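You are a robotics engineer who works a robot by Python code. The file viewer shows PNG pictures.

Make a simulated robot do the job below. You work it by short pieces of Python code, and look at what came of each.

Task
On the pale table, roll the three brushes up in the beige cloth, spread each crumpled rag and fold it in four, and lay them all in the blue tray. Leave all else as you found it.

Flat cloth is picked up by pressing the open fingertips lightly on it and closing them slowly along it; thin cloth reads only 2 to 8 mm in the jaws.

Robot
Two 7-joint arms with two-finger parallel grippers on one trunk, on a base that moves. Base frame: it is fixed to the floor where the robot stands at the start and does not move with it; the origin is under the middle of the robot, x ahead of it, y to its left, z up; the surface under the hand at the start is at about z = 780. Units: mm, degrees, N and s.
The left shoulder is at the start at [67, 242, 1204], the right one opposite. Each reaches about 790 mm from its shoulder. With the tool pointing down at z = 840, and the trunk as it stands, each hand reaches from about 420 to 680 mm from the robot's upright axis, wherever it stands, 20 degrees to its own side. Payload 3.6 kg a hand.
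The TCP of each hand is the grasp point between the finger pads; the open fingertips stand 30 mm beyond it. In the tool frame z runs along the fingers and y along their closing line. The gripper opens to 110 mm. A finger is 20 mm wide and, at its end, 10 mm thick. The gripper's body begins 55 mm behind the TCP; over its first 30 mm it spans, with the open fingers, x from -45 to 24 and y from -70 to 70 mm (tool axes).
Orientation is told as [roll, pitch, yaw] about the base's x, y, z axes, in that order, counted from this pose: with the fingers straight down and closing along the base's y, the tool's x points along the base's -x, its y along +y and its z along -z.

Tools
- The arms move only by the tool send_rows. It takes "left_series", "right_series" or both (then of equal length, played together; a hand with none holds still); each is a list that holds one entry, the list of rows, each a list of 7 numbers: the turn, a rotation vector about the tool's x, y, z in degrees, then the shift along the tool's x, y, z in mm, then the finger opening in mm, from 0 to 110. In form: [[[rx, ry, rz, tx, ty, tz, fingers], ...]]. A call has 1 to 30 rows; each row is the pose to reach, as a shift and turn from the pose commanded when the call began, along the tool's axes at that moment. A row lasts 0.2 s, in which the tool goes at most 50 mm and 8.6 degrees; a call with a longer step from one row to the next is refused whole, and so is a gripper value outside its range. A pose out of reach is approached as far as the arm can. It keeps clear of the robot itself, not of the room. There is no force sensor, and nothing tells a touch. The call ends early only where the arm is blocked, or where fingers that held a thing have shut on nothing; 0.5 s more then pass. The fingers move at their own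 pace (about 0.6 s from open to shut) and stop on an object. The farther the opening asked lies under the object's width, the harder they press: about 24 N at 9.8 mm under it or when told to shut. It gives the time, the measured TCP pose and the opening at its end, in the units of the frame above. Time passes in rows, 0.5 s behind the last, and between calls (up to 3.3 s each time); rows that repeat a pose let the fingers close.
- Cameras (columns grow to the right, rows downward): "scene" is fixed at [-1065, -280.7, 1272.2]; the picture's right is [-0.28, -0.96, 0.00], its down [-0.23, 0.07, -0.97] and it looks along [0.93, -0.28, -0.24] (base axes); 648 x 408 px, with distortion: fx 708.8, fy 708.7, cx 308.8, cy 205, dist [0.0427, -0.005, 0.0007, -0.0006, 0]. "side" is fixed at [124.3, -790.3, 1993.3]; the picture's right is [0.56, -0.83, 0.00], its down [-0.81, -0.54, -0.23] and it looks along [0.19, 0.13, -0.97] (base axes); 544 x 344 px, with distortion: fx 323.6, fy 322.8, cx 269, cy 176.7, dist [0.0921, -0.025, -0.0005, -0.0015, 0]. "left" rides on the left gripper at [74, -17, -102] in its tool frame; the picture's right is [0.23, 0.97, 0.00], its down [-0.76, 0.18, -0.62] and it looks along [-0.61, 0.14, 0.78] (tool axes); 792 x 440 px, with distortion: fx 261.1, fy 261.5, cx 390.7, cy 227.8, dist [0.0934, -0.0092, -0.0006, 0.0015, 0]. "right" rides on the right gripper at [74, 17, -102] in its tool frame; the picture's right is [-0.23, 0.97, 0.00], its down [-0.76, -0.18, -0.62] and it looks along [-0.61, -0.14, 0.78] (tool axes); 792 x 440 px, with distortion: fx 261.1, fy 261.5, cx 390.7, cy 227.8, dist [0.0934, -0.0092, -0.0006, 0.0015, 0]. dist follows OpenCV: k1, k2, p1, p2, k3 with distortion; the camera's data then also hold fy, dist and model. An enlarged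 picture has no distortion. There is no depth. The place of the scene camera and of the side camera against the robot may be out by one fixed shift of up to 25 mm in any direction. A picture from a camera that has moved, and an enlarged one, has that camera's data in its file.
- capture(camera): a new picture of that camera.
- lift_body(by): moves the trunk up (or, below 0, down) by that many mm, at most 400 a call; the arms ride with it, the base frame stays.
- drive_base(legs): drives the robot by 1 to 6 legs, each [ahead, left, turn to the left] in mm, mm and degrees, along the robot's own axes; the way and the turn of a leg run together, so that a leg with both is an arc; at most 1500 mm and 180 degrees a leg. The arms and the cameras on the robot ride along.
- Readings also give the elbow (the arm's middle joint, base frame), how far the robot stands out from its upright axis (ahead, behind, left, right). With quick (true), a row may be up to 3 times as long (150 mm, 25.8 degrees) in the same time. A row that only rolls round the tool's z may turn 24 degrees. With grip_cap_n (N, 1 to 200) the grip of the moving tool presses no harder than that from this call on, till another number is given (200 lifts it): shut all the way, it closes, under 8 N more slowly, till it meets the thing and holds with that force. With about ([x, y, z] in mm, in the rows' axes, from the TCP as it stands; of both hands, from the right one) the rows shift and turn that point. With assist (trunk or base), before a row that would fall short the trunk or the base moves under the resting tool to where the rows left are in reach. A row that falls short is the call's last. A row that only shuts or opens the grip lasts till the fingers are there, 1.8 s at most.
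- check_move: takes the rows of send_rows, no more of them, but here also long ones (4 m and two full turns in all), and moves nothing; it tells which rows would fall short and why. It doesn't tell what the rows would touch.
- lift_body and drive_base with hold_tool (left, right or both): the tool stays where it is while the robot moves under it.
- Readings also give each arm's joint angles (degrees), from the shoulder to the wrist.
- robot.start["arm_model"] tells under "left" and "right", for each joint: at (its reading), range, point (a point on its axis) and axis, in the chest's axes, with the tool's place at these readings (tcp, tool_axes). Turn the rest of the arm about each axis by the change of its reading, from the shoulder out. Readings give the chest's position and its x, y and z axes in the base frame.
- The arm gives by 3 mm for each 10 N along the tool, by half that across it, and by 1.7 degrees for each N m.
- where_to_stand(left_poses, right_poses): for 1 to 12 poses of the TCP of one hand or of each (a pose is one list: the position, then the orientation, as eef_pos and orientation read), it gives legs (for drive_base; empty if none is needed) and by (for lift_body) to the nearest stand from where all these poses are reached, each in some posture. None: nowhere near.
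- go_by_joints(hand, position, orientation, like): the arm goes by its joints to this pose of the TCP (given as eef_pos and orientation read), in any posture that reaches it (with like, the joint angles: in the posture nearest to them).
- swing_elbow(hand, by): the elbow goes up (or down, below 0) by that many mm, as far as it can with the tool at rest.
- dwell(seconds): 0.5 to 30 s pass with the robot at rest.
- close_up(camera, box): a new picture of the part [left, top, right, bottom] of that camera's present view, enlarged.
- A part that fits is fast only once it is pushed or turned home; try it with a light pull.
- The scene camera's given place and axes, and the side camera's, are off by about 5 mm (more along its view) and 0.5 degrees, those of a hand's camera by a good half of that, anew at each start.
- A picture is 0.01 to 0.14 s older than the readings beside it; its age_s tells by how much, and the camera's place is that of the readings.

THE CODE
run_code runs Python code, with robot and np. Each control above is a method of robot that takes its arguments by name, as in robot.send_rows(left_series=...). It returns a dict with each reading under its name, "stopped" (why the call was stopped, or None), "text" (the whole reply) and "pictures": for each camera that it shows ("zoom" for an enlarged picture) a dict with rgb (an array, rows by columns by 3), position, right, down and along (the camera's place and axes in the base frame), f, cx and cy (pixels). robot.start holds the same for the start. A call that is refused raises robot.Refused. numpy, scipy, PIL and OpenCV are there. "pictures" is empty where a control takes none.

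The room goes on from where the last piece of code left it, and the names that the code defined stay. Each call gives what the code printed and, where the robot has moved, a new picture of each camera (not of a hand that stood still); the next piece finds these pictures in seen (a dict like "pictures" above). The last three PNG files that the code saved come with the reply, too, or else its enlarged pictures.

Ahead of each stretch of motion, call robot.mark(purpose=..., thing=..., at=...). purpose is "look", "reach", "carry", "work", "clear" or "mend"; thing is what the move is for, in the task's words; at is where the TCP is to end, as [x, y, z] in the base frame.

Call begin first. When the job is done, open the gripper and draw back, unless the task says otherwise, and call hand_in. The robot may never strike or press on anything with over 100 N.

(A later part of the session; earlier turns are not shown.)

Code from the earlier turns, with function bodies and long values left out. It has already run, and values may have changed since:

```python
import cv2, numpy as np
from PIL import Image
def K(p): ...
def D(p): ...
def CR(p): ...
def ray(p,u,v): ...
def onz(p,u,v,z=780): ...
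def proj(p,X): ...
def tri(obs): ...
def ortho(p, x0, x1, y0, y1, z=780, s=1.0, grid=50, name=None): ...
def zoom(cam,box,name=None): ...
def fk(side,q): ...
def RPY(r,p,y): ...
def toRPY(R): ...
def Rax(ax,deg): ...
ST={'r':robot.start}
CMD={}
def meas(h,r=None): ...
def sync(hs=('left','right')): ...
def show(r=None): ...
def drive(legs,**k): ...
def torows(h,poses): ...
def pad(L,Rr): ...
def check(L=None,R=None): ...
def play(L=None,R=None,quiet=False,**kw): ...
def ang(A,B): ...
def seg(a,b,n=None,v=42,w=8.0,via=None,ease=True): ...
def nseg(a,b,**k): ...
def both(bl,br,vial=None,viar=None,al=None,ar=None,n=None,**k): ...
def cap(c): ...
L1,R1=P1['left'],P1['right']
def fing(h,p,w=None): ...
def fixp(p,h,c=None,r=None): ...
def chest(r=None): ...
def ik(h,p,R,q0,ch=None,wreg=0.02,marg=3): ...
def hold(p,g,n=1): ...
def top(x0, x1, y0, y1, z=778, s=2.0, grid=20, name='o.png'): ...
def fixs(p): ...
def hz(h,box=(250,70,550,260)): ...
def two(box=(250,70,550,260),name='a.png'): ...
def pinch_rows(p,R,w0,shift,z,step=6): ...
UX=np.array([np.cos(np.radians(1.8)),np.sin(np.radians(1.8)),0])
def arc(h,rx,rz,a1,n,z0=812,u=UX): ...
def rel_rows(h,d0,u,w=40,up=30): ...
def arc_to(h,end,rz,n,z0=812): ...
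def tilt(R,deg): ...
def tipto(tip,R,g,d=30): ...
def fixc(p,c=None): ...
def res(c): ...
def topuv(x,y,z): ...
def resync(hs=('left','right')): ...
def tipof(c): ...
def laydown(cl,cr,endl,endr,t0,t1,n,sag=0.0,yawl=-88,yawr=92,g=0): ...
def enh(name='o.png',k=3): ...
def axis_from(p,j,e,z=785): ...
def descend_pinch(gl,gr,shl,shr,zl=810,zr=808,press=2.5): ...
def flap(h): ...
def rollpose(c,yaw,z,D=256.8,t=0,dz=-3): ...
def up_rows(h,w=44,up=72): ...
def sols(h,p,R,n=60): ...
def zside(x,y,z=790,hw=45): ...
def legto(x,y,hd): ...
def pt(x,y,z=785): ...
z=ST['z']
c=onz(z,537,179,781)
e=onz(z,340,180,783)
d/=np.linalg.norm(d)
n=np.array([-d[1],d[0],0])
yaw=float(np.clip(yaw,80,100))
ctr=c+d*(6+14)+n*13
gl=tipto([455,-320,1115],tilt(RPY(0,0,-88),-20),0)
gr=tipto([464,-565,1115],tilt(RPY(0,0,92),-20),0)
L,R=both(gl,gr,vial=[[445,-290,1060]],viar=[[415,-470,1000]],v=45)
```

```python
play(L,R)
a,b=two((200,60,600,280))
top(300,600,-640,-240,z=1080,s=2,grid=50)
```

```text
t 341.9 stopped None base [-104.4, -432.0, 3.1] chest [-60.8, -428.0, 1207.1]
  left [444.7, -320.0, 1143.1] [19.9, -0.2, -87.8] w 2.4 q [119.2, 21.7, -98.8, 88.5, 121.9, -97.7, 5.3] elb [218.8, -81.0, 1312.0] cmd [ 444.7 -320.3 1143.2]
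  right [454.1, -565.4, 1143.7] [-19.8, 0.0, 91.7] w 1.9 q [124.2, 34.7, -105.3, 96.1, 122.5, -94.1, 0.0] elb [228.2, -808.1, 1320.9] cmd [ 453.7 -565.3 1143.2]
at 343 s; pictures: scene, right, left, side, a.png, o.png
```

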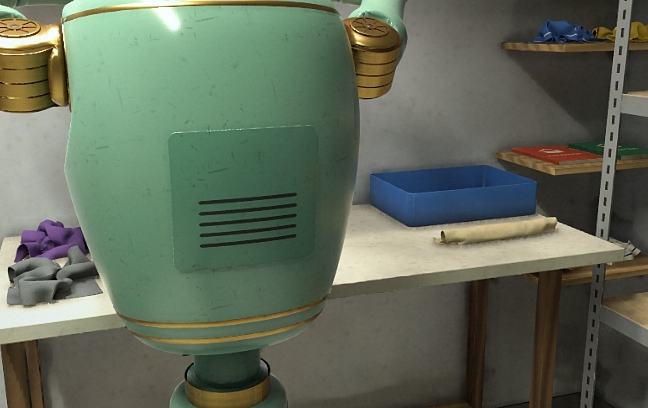

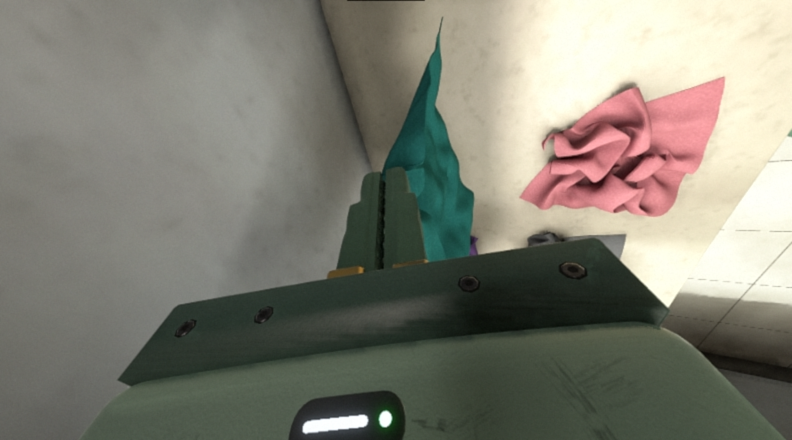

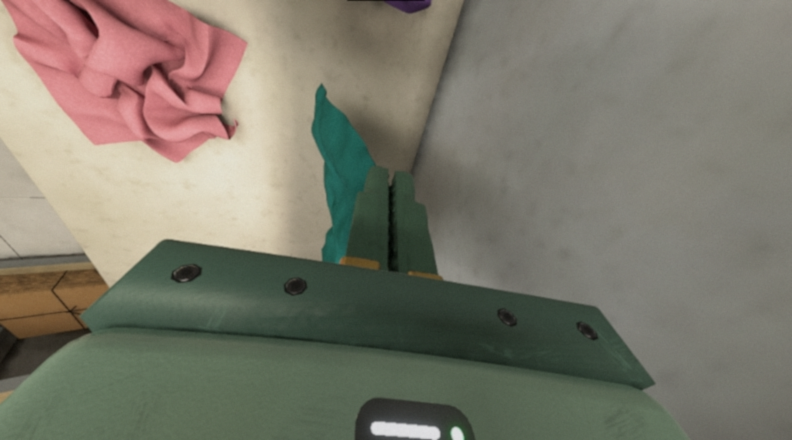

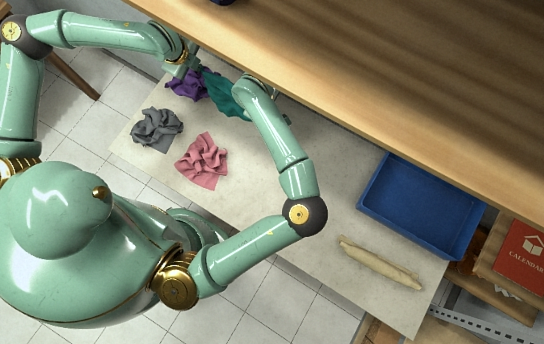

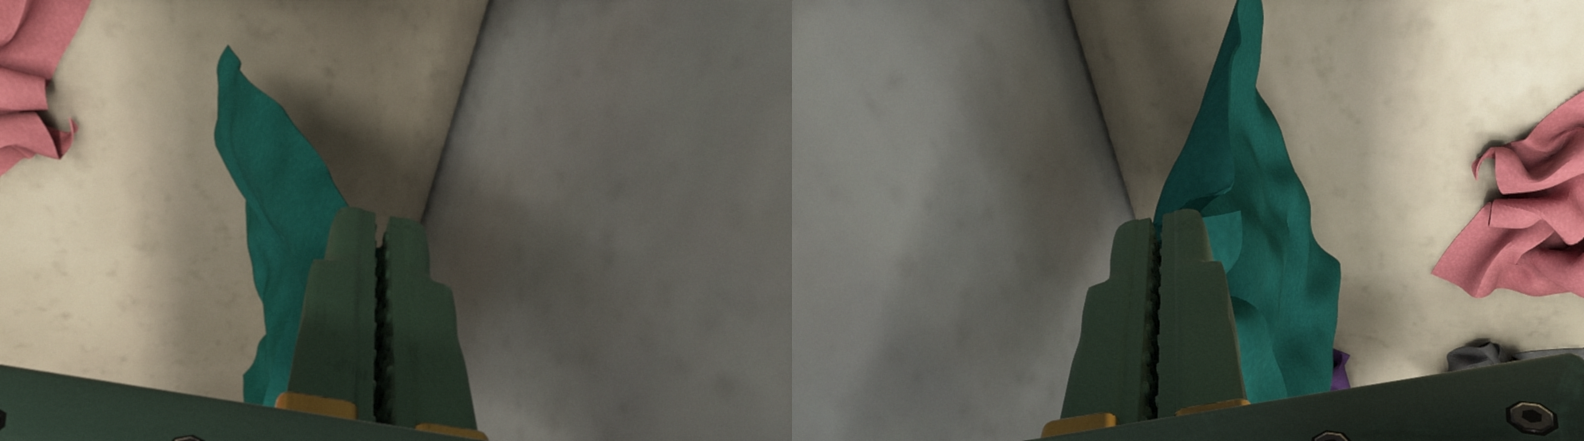

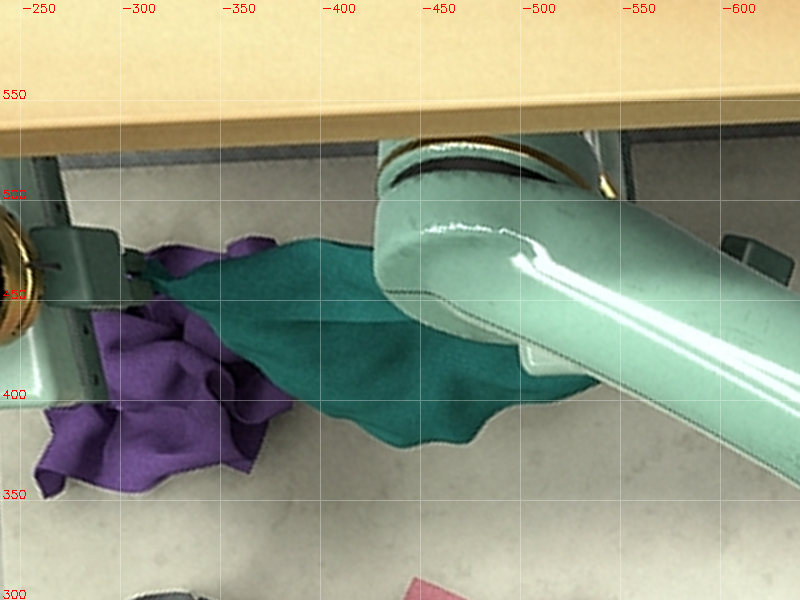

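```python
a,b=ST['zl'],ST['zr']; T=ST['top']
def pt(T,x,y,z): return (T,*proj(T,[[x,y,z]])[0])
for x,y in[(377,-440),(410,-375),(392,-400),(380,-472)]:
    print(tri([(a,228,46),pt(T,x,y,1080)]))
rb=fixp(cap('right'),'right')
d=ray(rb,442,16); print(rb['position'],d)
for z in(800,820,840,860,880): print(onz(a,228,46,z).round(0),onz(rb,442,16,z).round(0))
```

```text
(array([ 452.46055295, -341.93897538,  829.83095788]), [4.6, 4.6])
(array([ 443.61532434, -315.68689903,  954.84818965]), [6.4, 6.4])
(array([ 444.09869638, -324.65348385,  908.28498692]), [0.6, 0.6])
(array([ 468.86314358, -358.69294988,  764.17503933]), [1.6, 1.6])
[ 404.79743049 -639.17187909 1232.49175176] [ 0.20315548  0.0584365  -0.97740116]
[ 462. -350.  800.] [ 495. -613.  800.]
[ 459. -345.  820.] [ 491. -615.  820.]
[ 455. -341.  840.] [ 486. -616.  840.]
[ 452. -336.  860.] [ 482. -617.  860.]
[ 449. -331.  880.] [ 478. -618.  880.]
at 344 s; pictures: none, as the robot has not moved
```

```python
robot.mark(purpose='carry',thing='teal rag',at=[470,-630,1130])
gl=tipto([478,-305,1100],tilt(RPY(0,0,-88),-20),0); gr=tipto([488,-570,1096],tilt(RPY(0,0,92),-20),0)
L,R=both(gl,gr,n=3)
play(L,R,quiet=True); show()
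drive([legto(-104,-745,2.3)])
a,b=two((200,0,600,280))
s=zoom('scene',[180,100,400,300],'b.png')
top(300,600,-980,-560,z=1080,s=2,grid=50)
```

```text
t 345.3 stopped None base [-104.4, -432.0, 3.1] chest [-60.7, -427.9, 1207.1]
  left [467.2, -305.0, 1127.2] [19.9, -0.3, -87.8] w 2.4 q [115.9, 22.2, -98.4, 84.4, 119.1, -96.3, 0.5] elb [223.9, -78.1, 1296.0] cmd [ 467.7 -305.3 1128.2]
  right [478.5, -569.8, 1124.4] [-19.8, -0.1, 91.8] w 1.9 q [120.2, 33.6, -104.8, 91.1, 119.5, -92.1, -4.2] elb [238.0, -802.0, 1305.1] cmd [ 477.7 -570.3 1124.2]
t 348.0 stopped None base [-111.2, -737.8, 3.0] chest [-61.9, -736.1, 1207.2]
  left [467.8, -620.0, 1127.8] [19.9, 0.0, -88.6] w 2.4 q [116.0, 22.0, -98.5, 84.2, 119.1, -96.5, 0.5] elb [228.2, -390.0, 1296.0] cmd [ 467.8 -620.  1127.8]
  right [474.9, -885.1, 1124.2] [-19.8, -0.1, 91.1] w 1.9 q [120.3, 33.7, -104.9, 91.3, 119.4, -92.1, -4.0] elb [231.2, -1114.0, 1304.9] cmd [ 474.9 -885.1 1124.2]
at 349 s; pictures: scene, right, left, side, a.png, b.png, o.png
```

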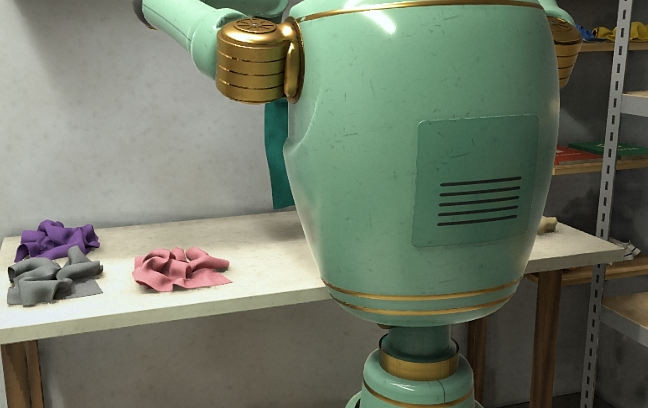

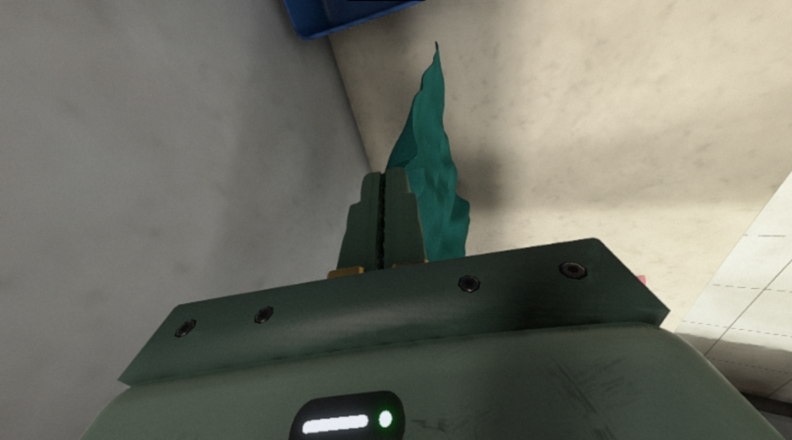

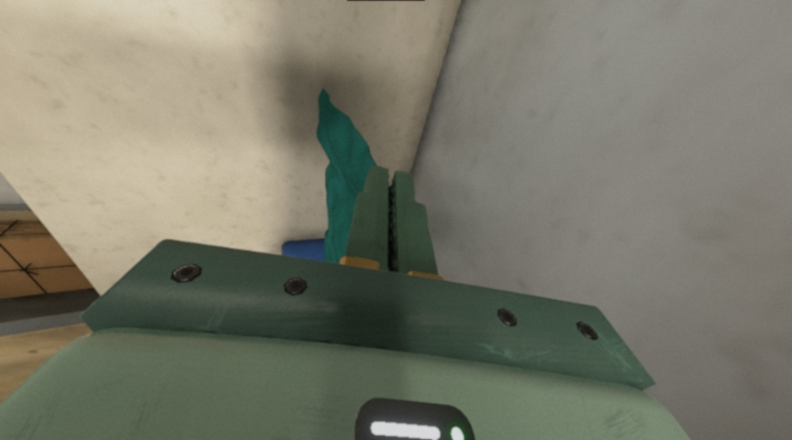

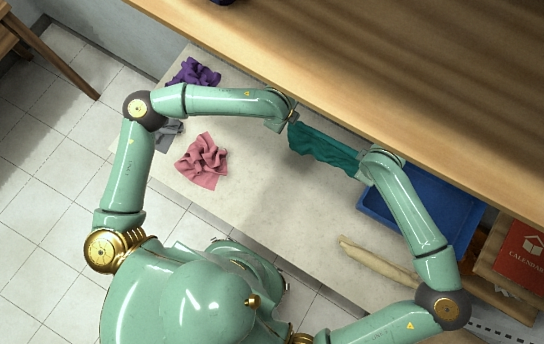

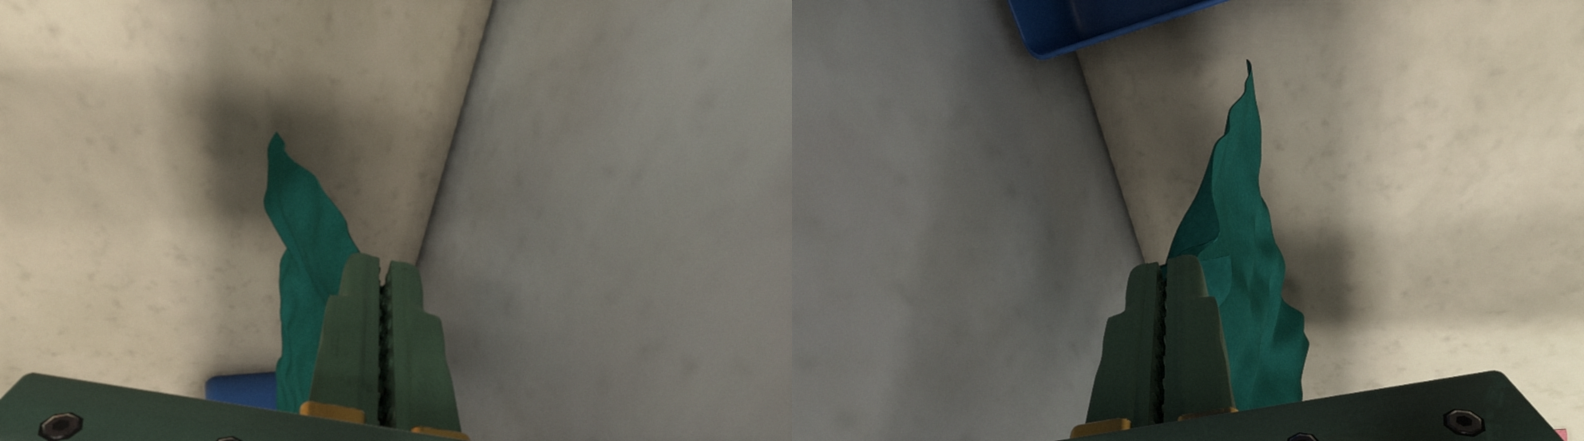

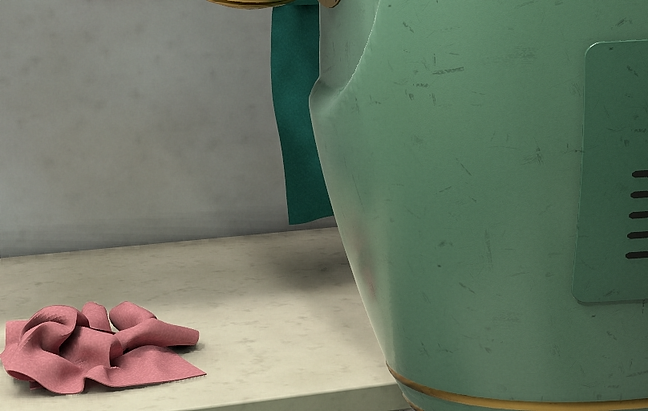

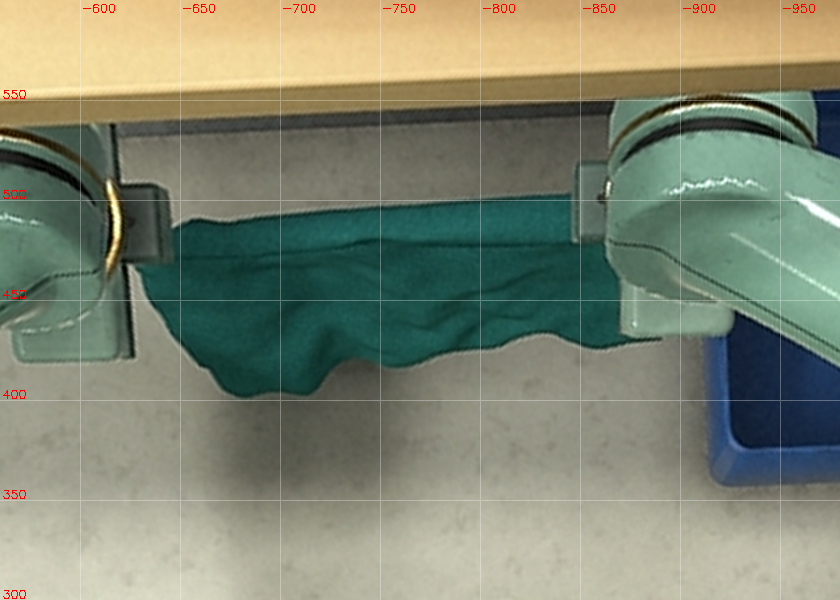

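```python
a,b=ST['zl'],ST['zr']; T=ST['top']
s=fixc(zoom('scene',[180,100,400,300]))
print(tri([(a,276,133),(s,289,225)]), tri([(a,276,133),pt(T,402,-680,1080)]))
for z in(810,830,850): print(onz(b,1248-792,61,z).round(0))
```

```text
(array([ 488.08799394, -640.05222514,  842.31833411]), [0.2, 0.2]) (array([ 490.99892065, -647.16875618,  806.59636688]), [3.9, 3.9])
[ 517. -911.  810.]
[ 512. -913.  830.]
[ 508. -916.  850.]
at 349 s; pictures: 476_zoom.png
```

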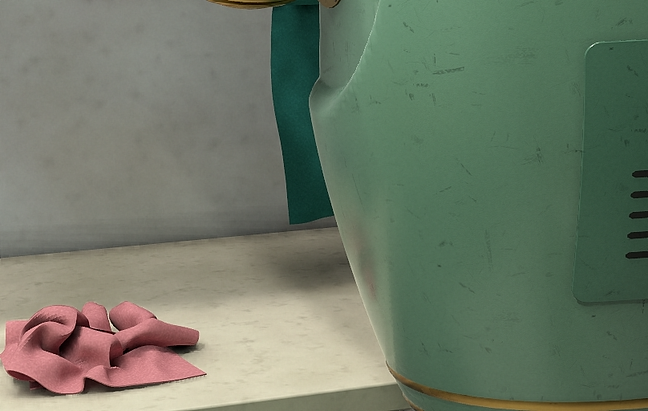

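```python
robot.mark(purpose='work',thing='teal rag',at=[200,-638,818])
ml=tipto([492,-628,1048],tilt(RPY(0,0,-88),-24),0); mr=tipto([500,-893,1044],tilt(RPY(0,0,92),-24),0)
L0,R0=both(ml,mr,n=2)
L1,R1=laydown(ml,mr,[198,-638,789],[208,-903,784],-24,0,13,sag=0.0)
check(L0+L1,R0+R1)
play(L0+L1,R0+R1)
a,b=two((200,60,600,280))
top(140,540,-960,-580,z=780,s=2,grid=50)
```

```text
Traceback (most recent call last):
  File "code138", line 4, in <module>
    L1,R1=laydown(ml,mr,[198,-638,789],[208,-903,784],-24,0,13,sag=0.0)
          ~~~~~~~^^^^^^^^^^^^^^^^^^^^^^^^^^^^^^^^^^^^^^^^^^^^^^^^^^^^^^
  File "code84", line 10, in laydown
    O.append(tipto(p,tilt(RPY(0,0,yw),t0+(t1-t0)*s),g))
                          ~~~^^^^^^^^
  File "code6", line 4, in RPY
    def RPY(r,p,y): return Rot.from_euler('xyz',[r,p,y],degrees=True).as_matrix()@R0
                           ~~~~~~~~~~~~~~~~~~~~~~~~~~~~~~~~~~~~~~~~~~~~~~~~~~~~~~^~~
ValueError: setting an array element with a sequence. The requested array has an inhomogeneous shape after 2 dimensions. The detected shape was (2, 3) + inhomogeneous part.
at 349 s; pictures: none, as the robot has not moved
```

```python
La,Ra=L0,R0
R0=np.diag([-1.,1.,-1.])
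print(np.abs(tilt(RPY(0,0,-88),-24)-ml[1]).max())
Lb,Rb=laydown(ml,mr,[198,-638,789],[208,-903,784],-24,0,13,sag=0.0)
check(La+Lb,Ra+Rb)
play(La+Lb,Ra+Rb)
a,b=two((200,60,600,280))
top(140,540,-960,-580,z=780,s=2,grid=50)
```

```text
0.0
every row is in reach
t 353.3 stopped None base [-111.2, -737.5, 3.0] chest [-62.3, -735.3, 1207.2]
  left [198.6, -637.8, 818.9] [0.2, -0.2, -87.8] w 2.4 q [84.8, 24.5, -117.9, 120.3, 84.5, -81.2, 37.0] elb [225.1, -374.0, 1127.1] cmd [ 198. -638.  819.]
  right [207.7, -901.8, 814.3] [0.0, -0.2, 92.2] w 1.9 q [86.5, 42.4, -123.0, 127.1, 77.8, -76.1, 26.7] elb [216.0, -1157.2, 1142.1] cmd [ 208. -903.  814.]
at 353 s; pictures: scene, right, left, side, a.png, o.png
```

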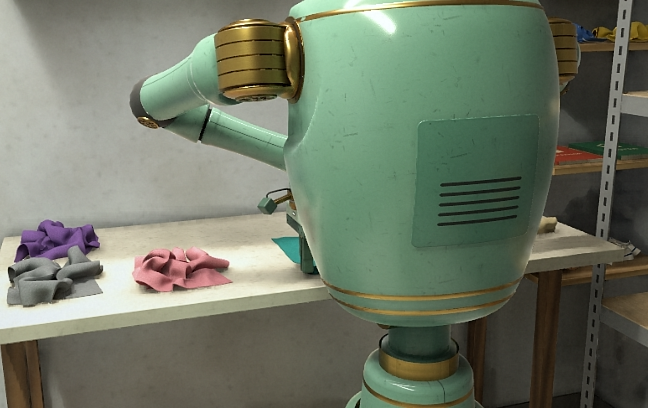

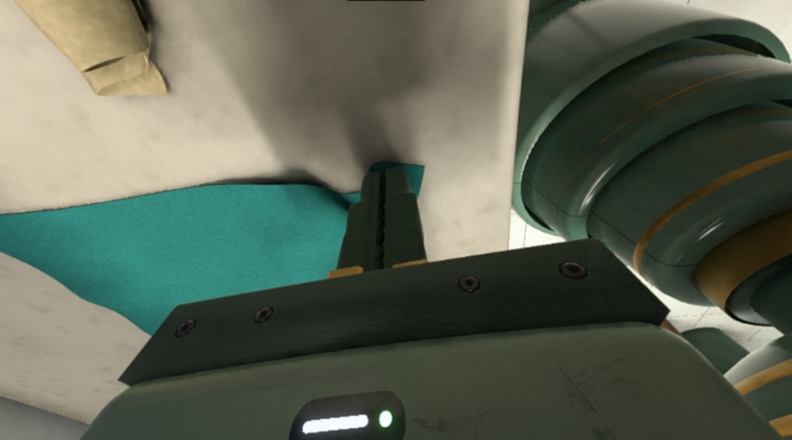

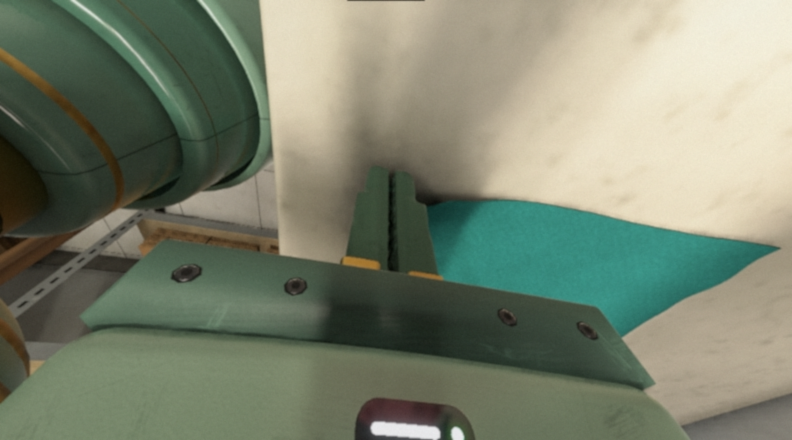

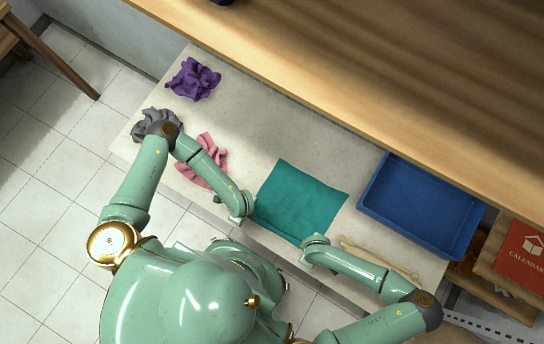

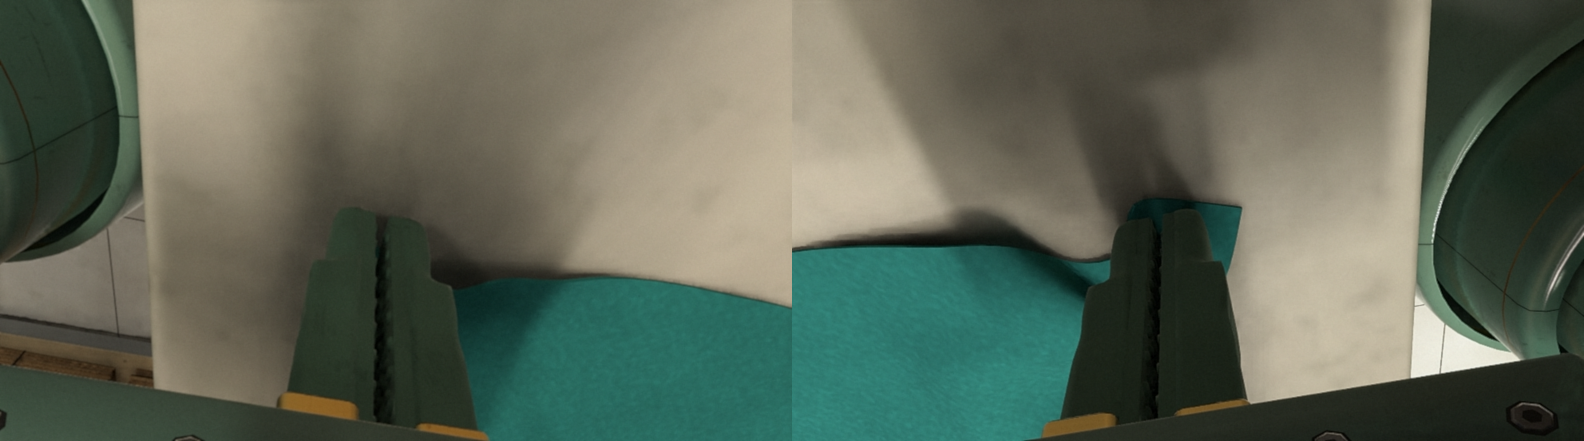

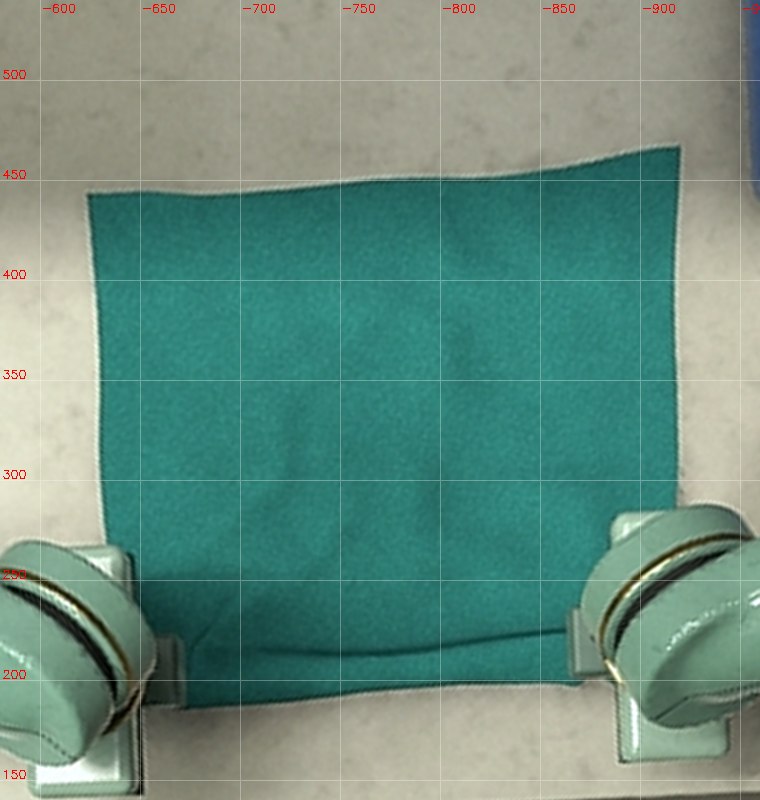

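```python
def unpinch(h,u,zc,w=32,up=28,n=4):
    p,R,_=CMD[h]; p=p.copy(); p[2]=zc; u=np.array(u,float)
    rows=[[p,R,0]]
    for i in range(1,n+1): rows.append([p+u*(w/2*i/n),R,w*i/n])
    q=rows[-1][0]
    return rows+[[q+[0,0,5],R,w],[q+[0,0,up],R,w]]
robot.mark(purpose='clear',thing='teal rag',at=[182,-638,842])
La=unpinch('left',-UX,813.5); Ra=unpinch('right',-UX,808.8)
play(La,Ra,quiet=True)
robot.mark(purpose='reach',thing='teal rag',at=[426,-642,835])
gl=[np.array([426,-642,836.]),RPY(0,0,-88),30]; gr=[np.array([444,-900,833.]),RPY(0,0,92),30]
Lb,Rb=both(gl,gr,vial=[[300,-640,875]],viar=[[310,-900,875]])
play(Lb,Rb)
a,b=two((280,90,520,270))
top(130,540,-960,-580,z=780,s=2,grid=50)
```

```text
t 357.4 stopped None base [-111.3, -737.5, 3.0] chest [-62.4, -735.3, 1207.6]
  left [426.8, -642.0, 836.0] [0.0, -0.1, -87.9] w 31.9 q [84.8, 12.3, -104.5, 66.7, 108.5, -82.2, -10.0] elb [245.2, -440.1, 1130.0] cmd [ 426. -642.  836.]
  right [443.6, -898.8, 833.5] [0.1, 0.1, 91.8] w 31.6 q [88.4, 27.4, -110.3, 74.1, 109.9, -76.0, -19.4] elb [258.1, -1082.0, 1150.1] cmd [ 444. -900.  833.]
at 357 s; pictures: scene, right, left, side, a.png, o.png
```

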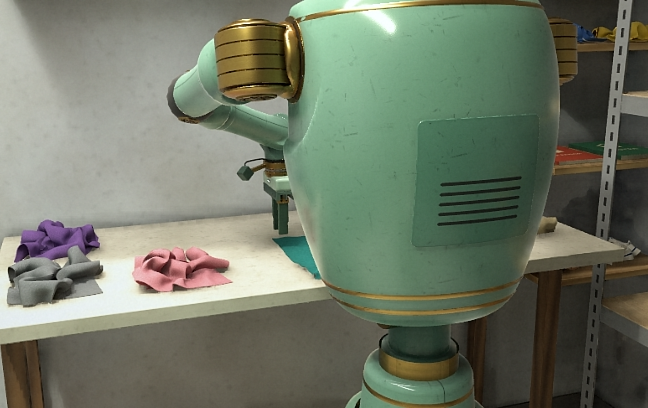

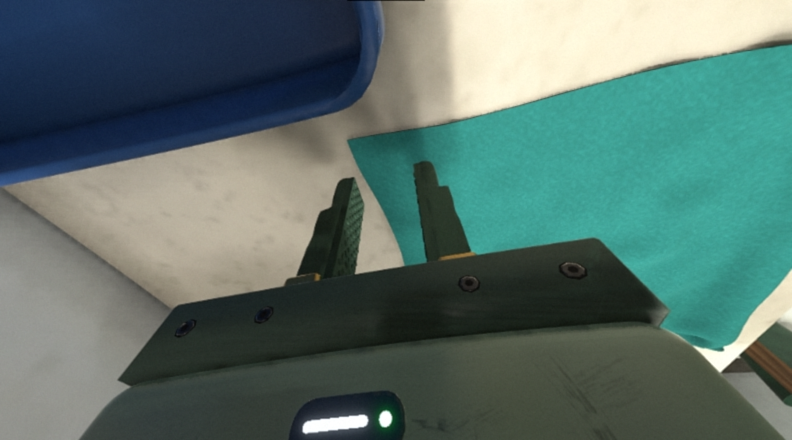

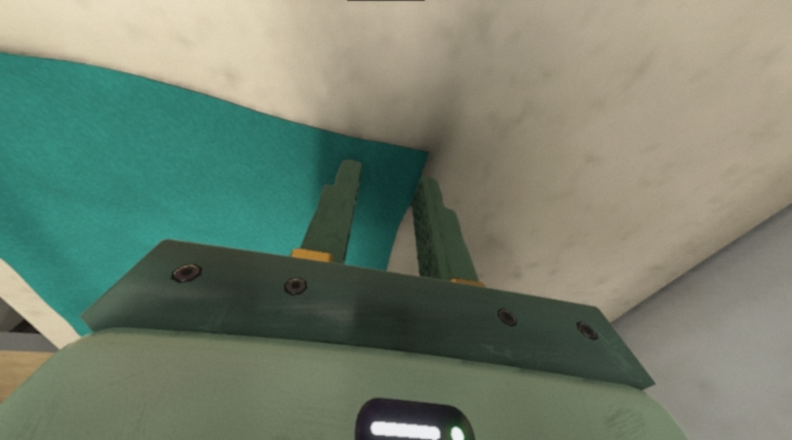

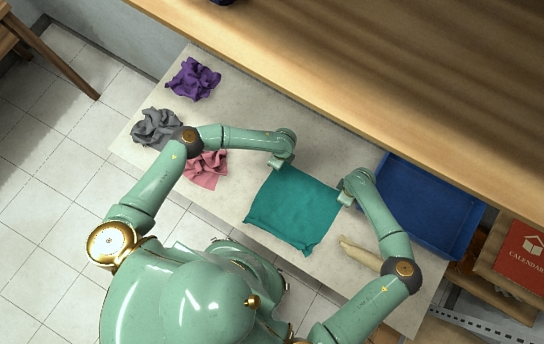

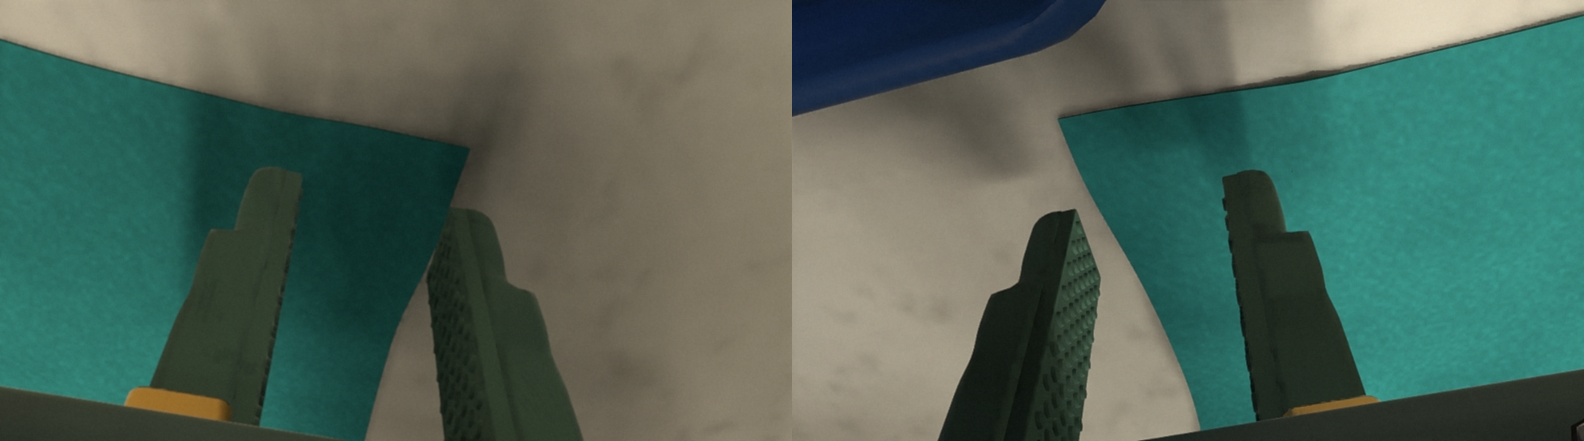

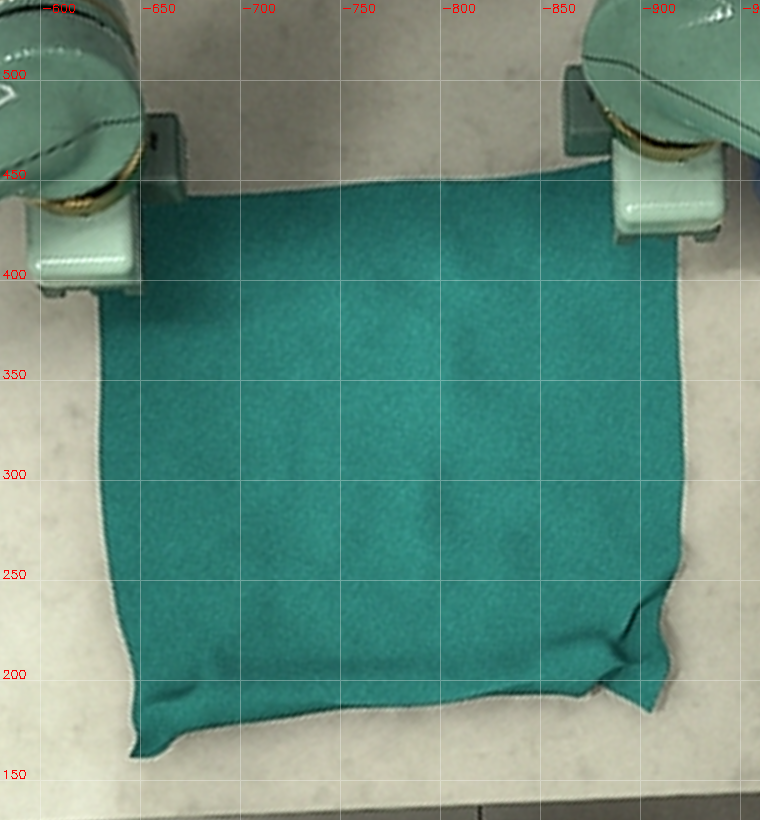

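```python
def area(p,x0,x1,y0,y1,mask,z=780):
    im=ortho(p,x0,x1,y0,y1,z=z,s=1,grid=0); m=mask(im.astype(int)); return m.sum()
print(area(ST['top'],130,540,-960,-580,lambda im:(im[...,1]-im[...,0]>35)&(im[...,0]<75)))
a,b=ST['zl'],ST['zr']
print('L',onz(a,469,149,780).round(0),onz(a,445,222,780).round(0),onz(a,395,335,780).round(0),onz(a,250,105,780).round(0))
print('R',onz(b,1058-792,118,780).round(0),onz(b,1085-792,185,780).round(0),onz(b,1140-792,280,780).round(0),onz(b,1300-792,83,780).round(0))
p=zside(210,-780,hw=50); ortho(p,140,300,-940,-620,z=780,s=3,grid=20,name='o.png')
```

```text
72261
L [ 449. -627.  780.] [ 450. -648.  780.] [ 448. -689.  780.] [ 395. -630.  780.]
R [ 464. -921.  780.] [ 462. -903.  780.] [ 455. -872.  780.] [ 407. -918.  780.]
at 357 s; pictures: o.png
```

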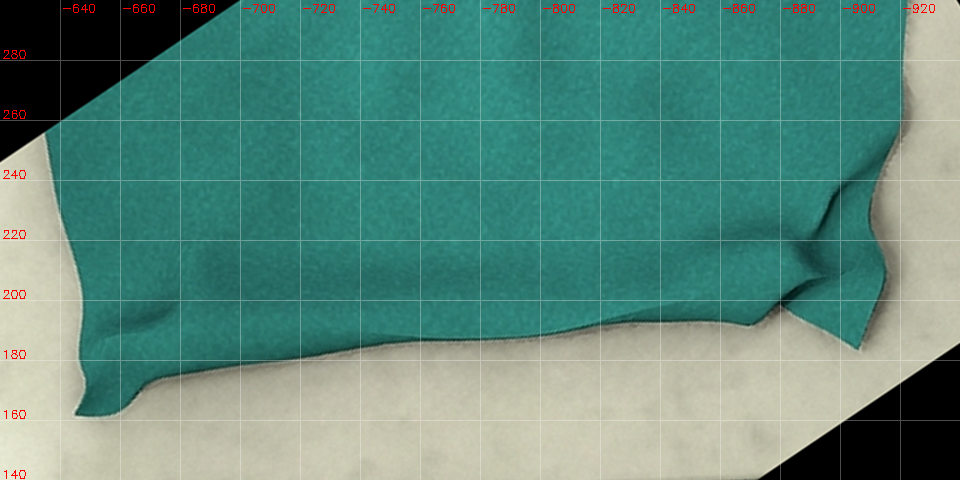

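```python
za=hz('left',(0,230,140,360)); zb=hz('right',(650,240,792,370))
Image.fromarray(np.hstack([za['rgb'],zb['rgb']])).save('a.png')
p=zside(205,-760,hw=45); Image.fromarray(np.clip(p['rgb'].astype(float)*1.6,0,255).astype(np.uint8)).resize((1088,688),Image.BICUBIC).save('b.png')
```

```text
at 357 s; pictures: a.png, b.png
```

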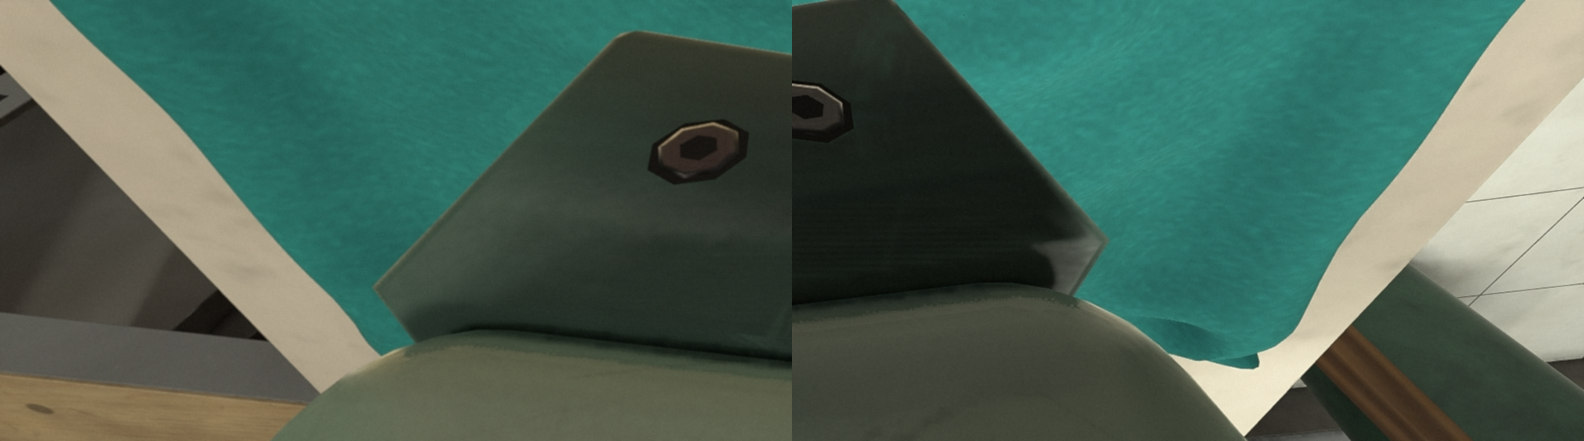

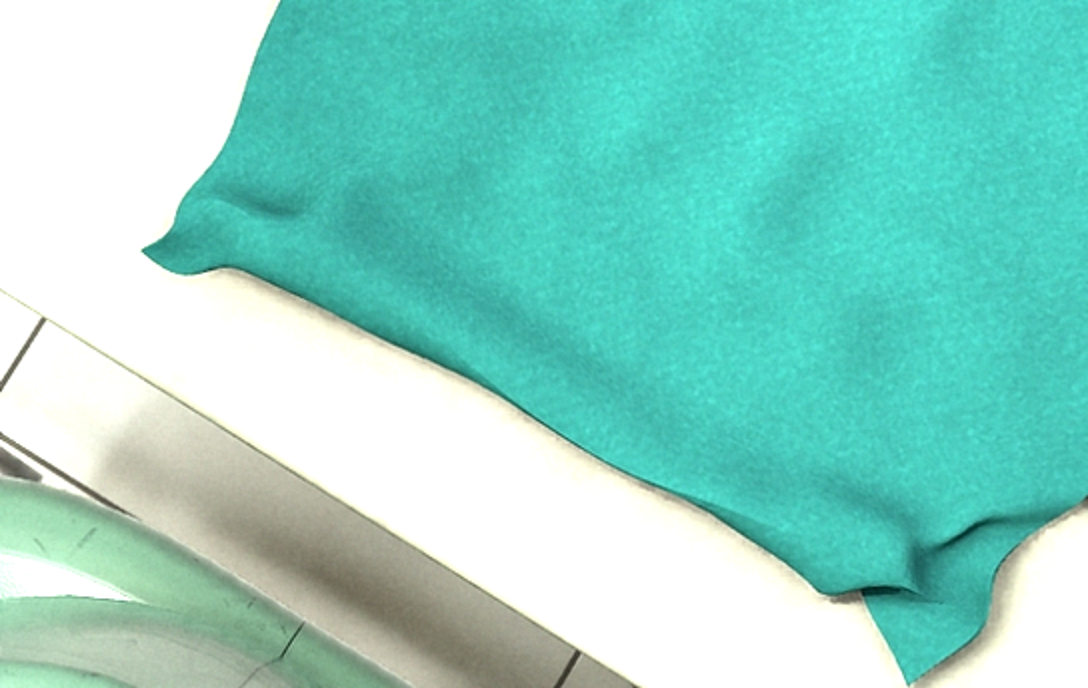

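```python
robot.mark(purpose='reach',thing='teal rag',at=[444,-643,811])
gl=[np.array([430,-643,810.]),RPY(0,0,-88),28]; gr=[np.array([442,-904,807.]),RPY(0,0,92),28]
descend_pinch(gl,gr,[16,0,0],[16,0,0],zl=810,zr=807)
a,b=two((280,90,520,270))
top(130,540,-960,-580,z=780,s=2,grid=50)
```

```text
left touch 814.0 cmd 810.0
right touch 809.1 cmd 807.0
t 360.2 stopped None base [-111.2, -737.5, 3.0] chest [-63.3, -735.3, 1207.6]
  left [446.0, -643.2, 814.3] [0.1, -0.1, -87.9] w 8.6 q [81.1, 7.7, -102.6, 54.9, 107.9, -81.3, -17.3] elb [244.0, -465.9, 1111.1] cmd [ 446.  -643.   811.5]
  right [457.9, -902.9, 808.8] [0.1, -0.1, 91.9] w 0.0 q [84.2, 24.4, -108.4, 65.2, 109.7, -74.7, -25.5] elb [257.9, -1066.0, 1129.1] cmd [ 458.  -904.   806.6]
at 360 s; pictures: scene, right, left, side, a.png, o.png
```

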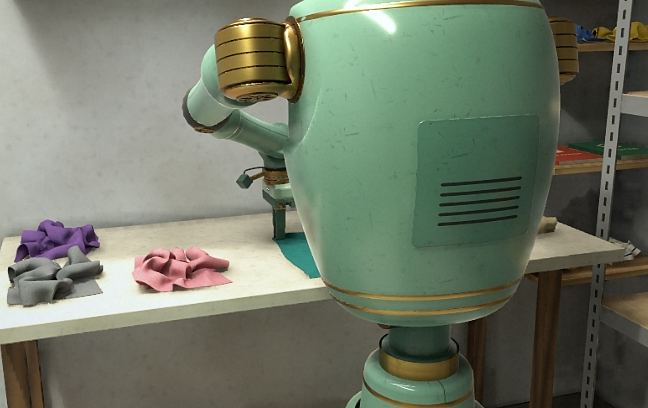

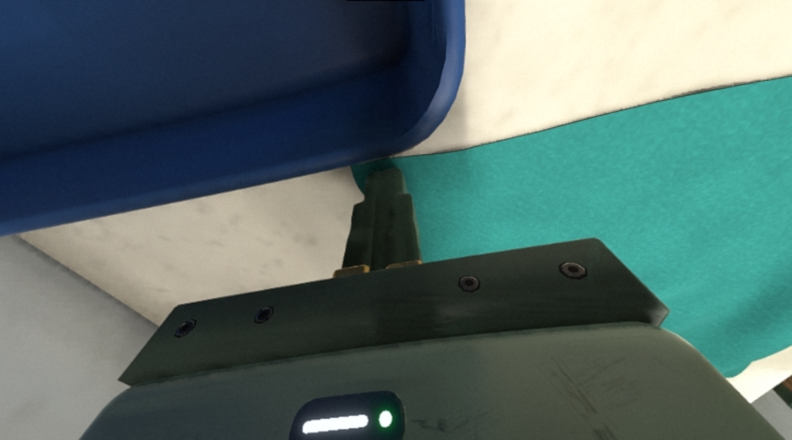

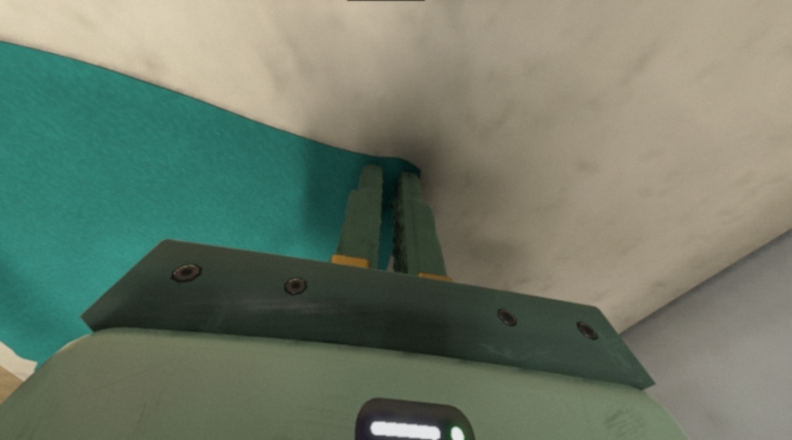

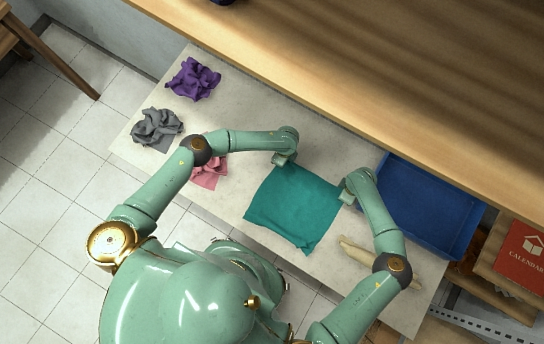

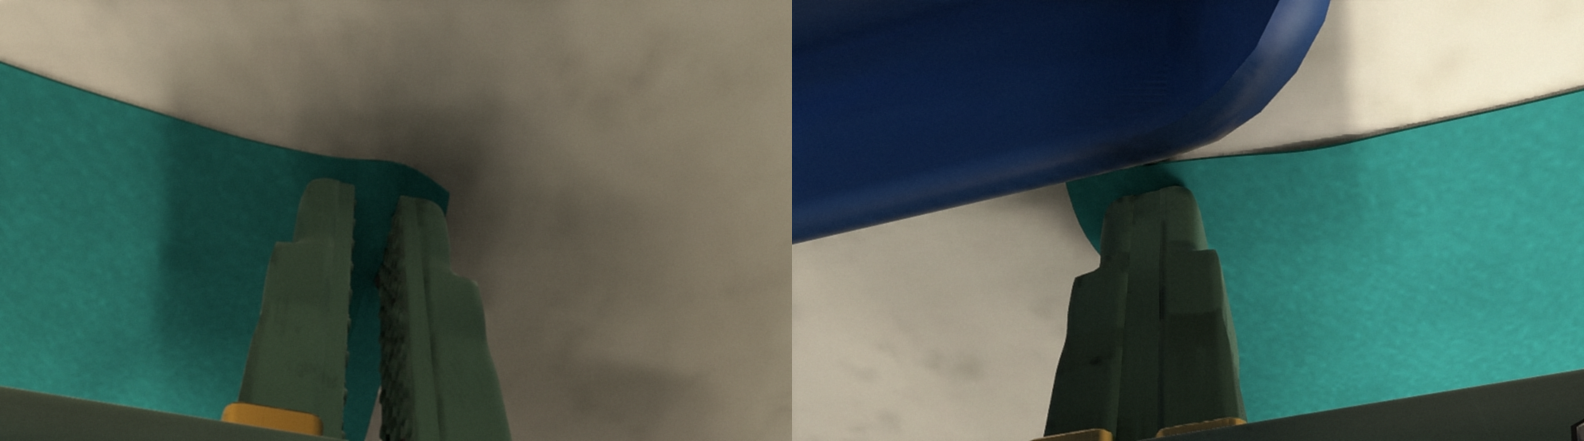

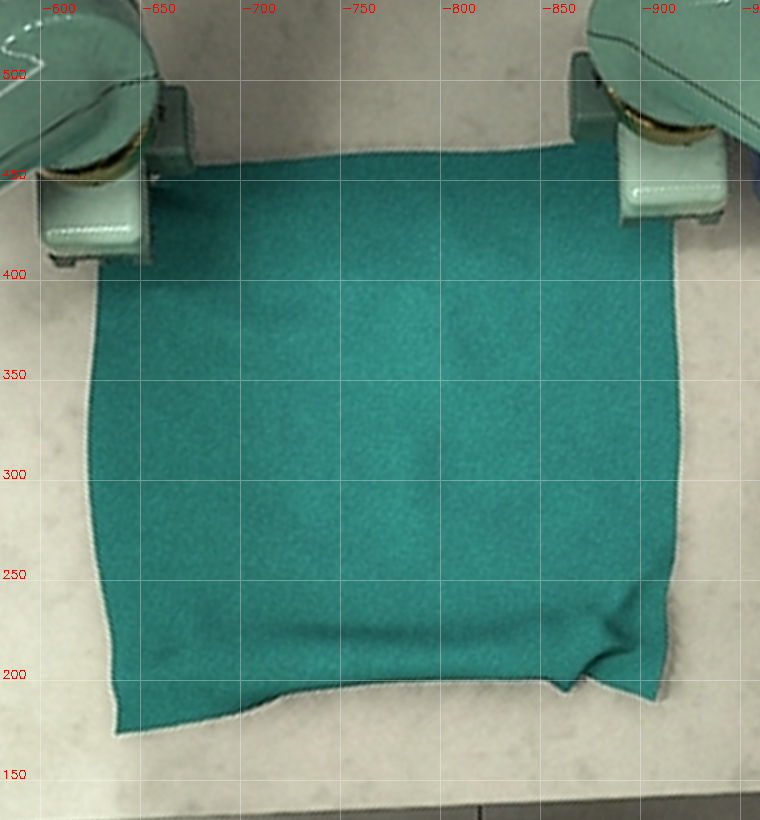

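```python
b=ST['zr']
e1,e2=onz(b,1068-792,184,780),onz(b,1098-792,252,780); print(e1,e2)
robot.mark(purpose='mend',thing='teal rag',at=[446,-902,807])
p,R_,_=CMD['right']
ex=(e1[0]+e2[0])/2; W=44; c=np.array([ex-6-W/2,-902,807.])
R=[[np.array([p[0],p[1],815.]),R_,0],[np.array([(p[0]+c[0])/2,-903,817.]),R_,22],[np.array([c[0],c[1],816.]),R_,W],[c,R_,W],[c,R_,W]]
play(None,R,quiet=True); zc=ST['r']['right_eef_pos'][2]; print(zc)
play(None,pinch_rows(c,R_,W,[6,0,0],zc-3,step=5))
a,b=two((280,90,520,270))
```

```text
[ 474.65210112 -918.63372724  780.        ] [ 472.70858007 -900.94160988  780.        ]
808.7
t 374.3 stopped None base [-111.2, -737.5, 3.0] chest [-63.0, -735.3, 1206.9]
  left [446.3, -643.0, 814.3] [0.1, -0.2, -87.9] w 8.6 q [81.2, 7.8, -102.5, 55.1, 107.9, -81.3, -17.2] elb [244.1, -464.9, 1111.1] cmd [ 446.  -643.   811.5]
  right [450.8, -900.9, 808.7] [-0.2, -0.1, 92.1] w 5.7 q [85.5, 25.2, -110.5, 68.3, 109.1, -73.1, -23.7] elb [258.1, -1070.9, 1132.9] cmd [ 451.7 -902.   805.7]
at 374 s; pictures: scene, right, side, a.png
```

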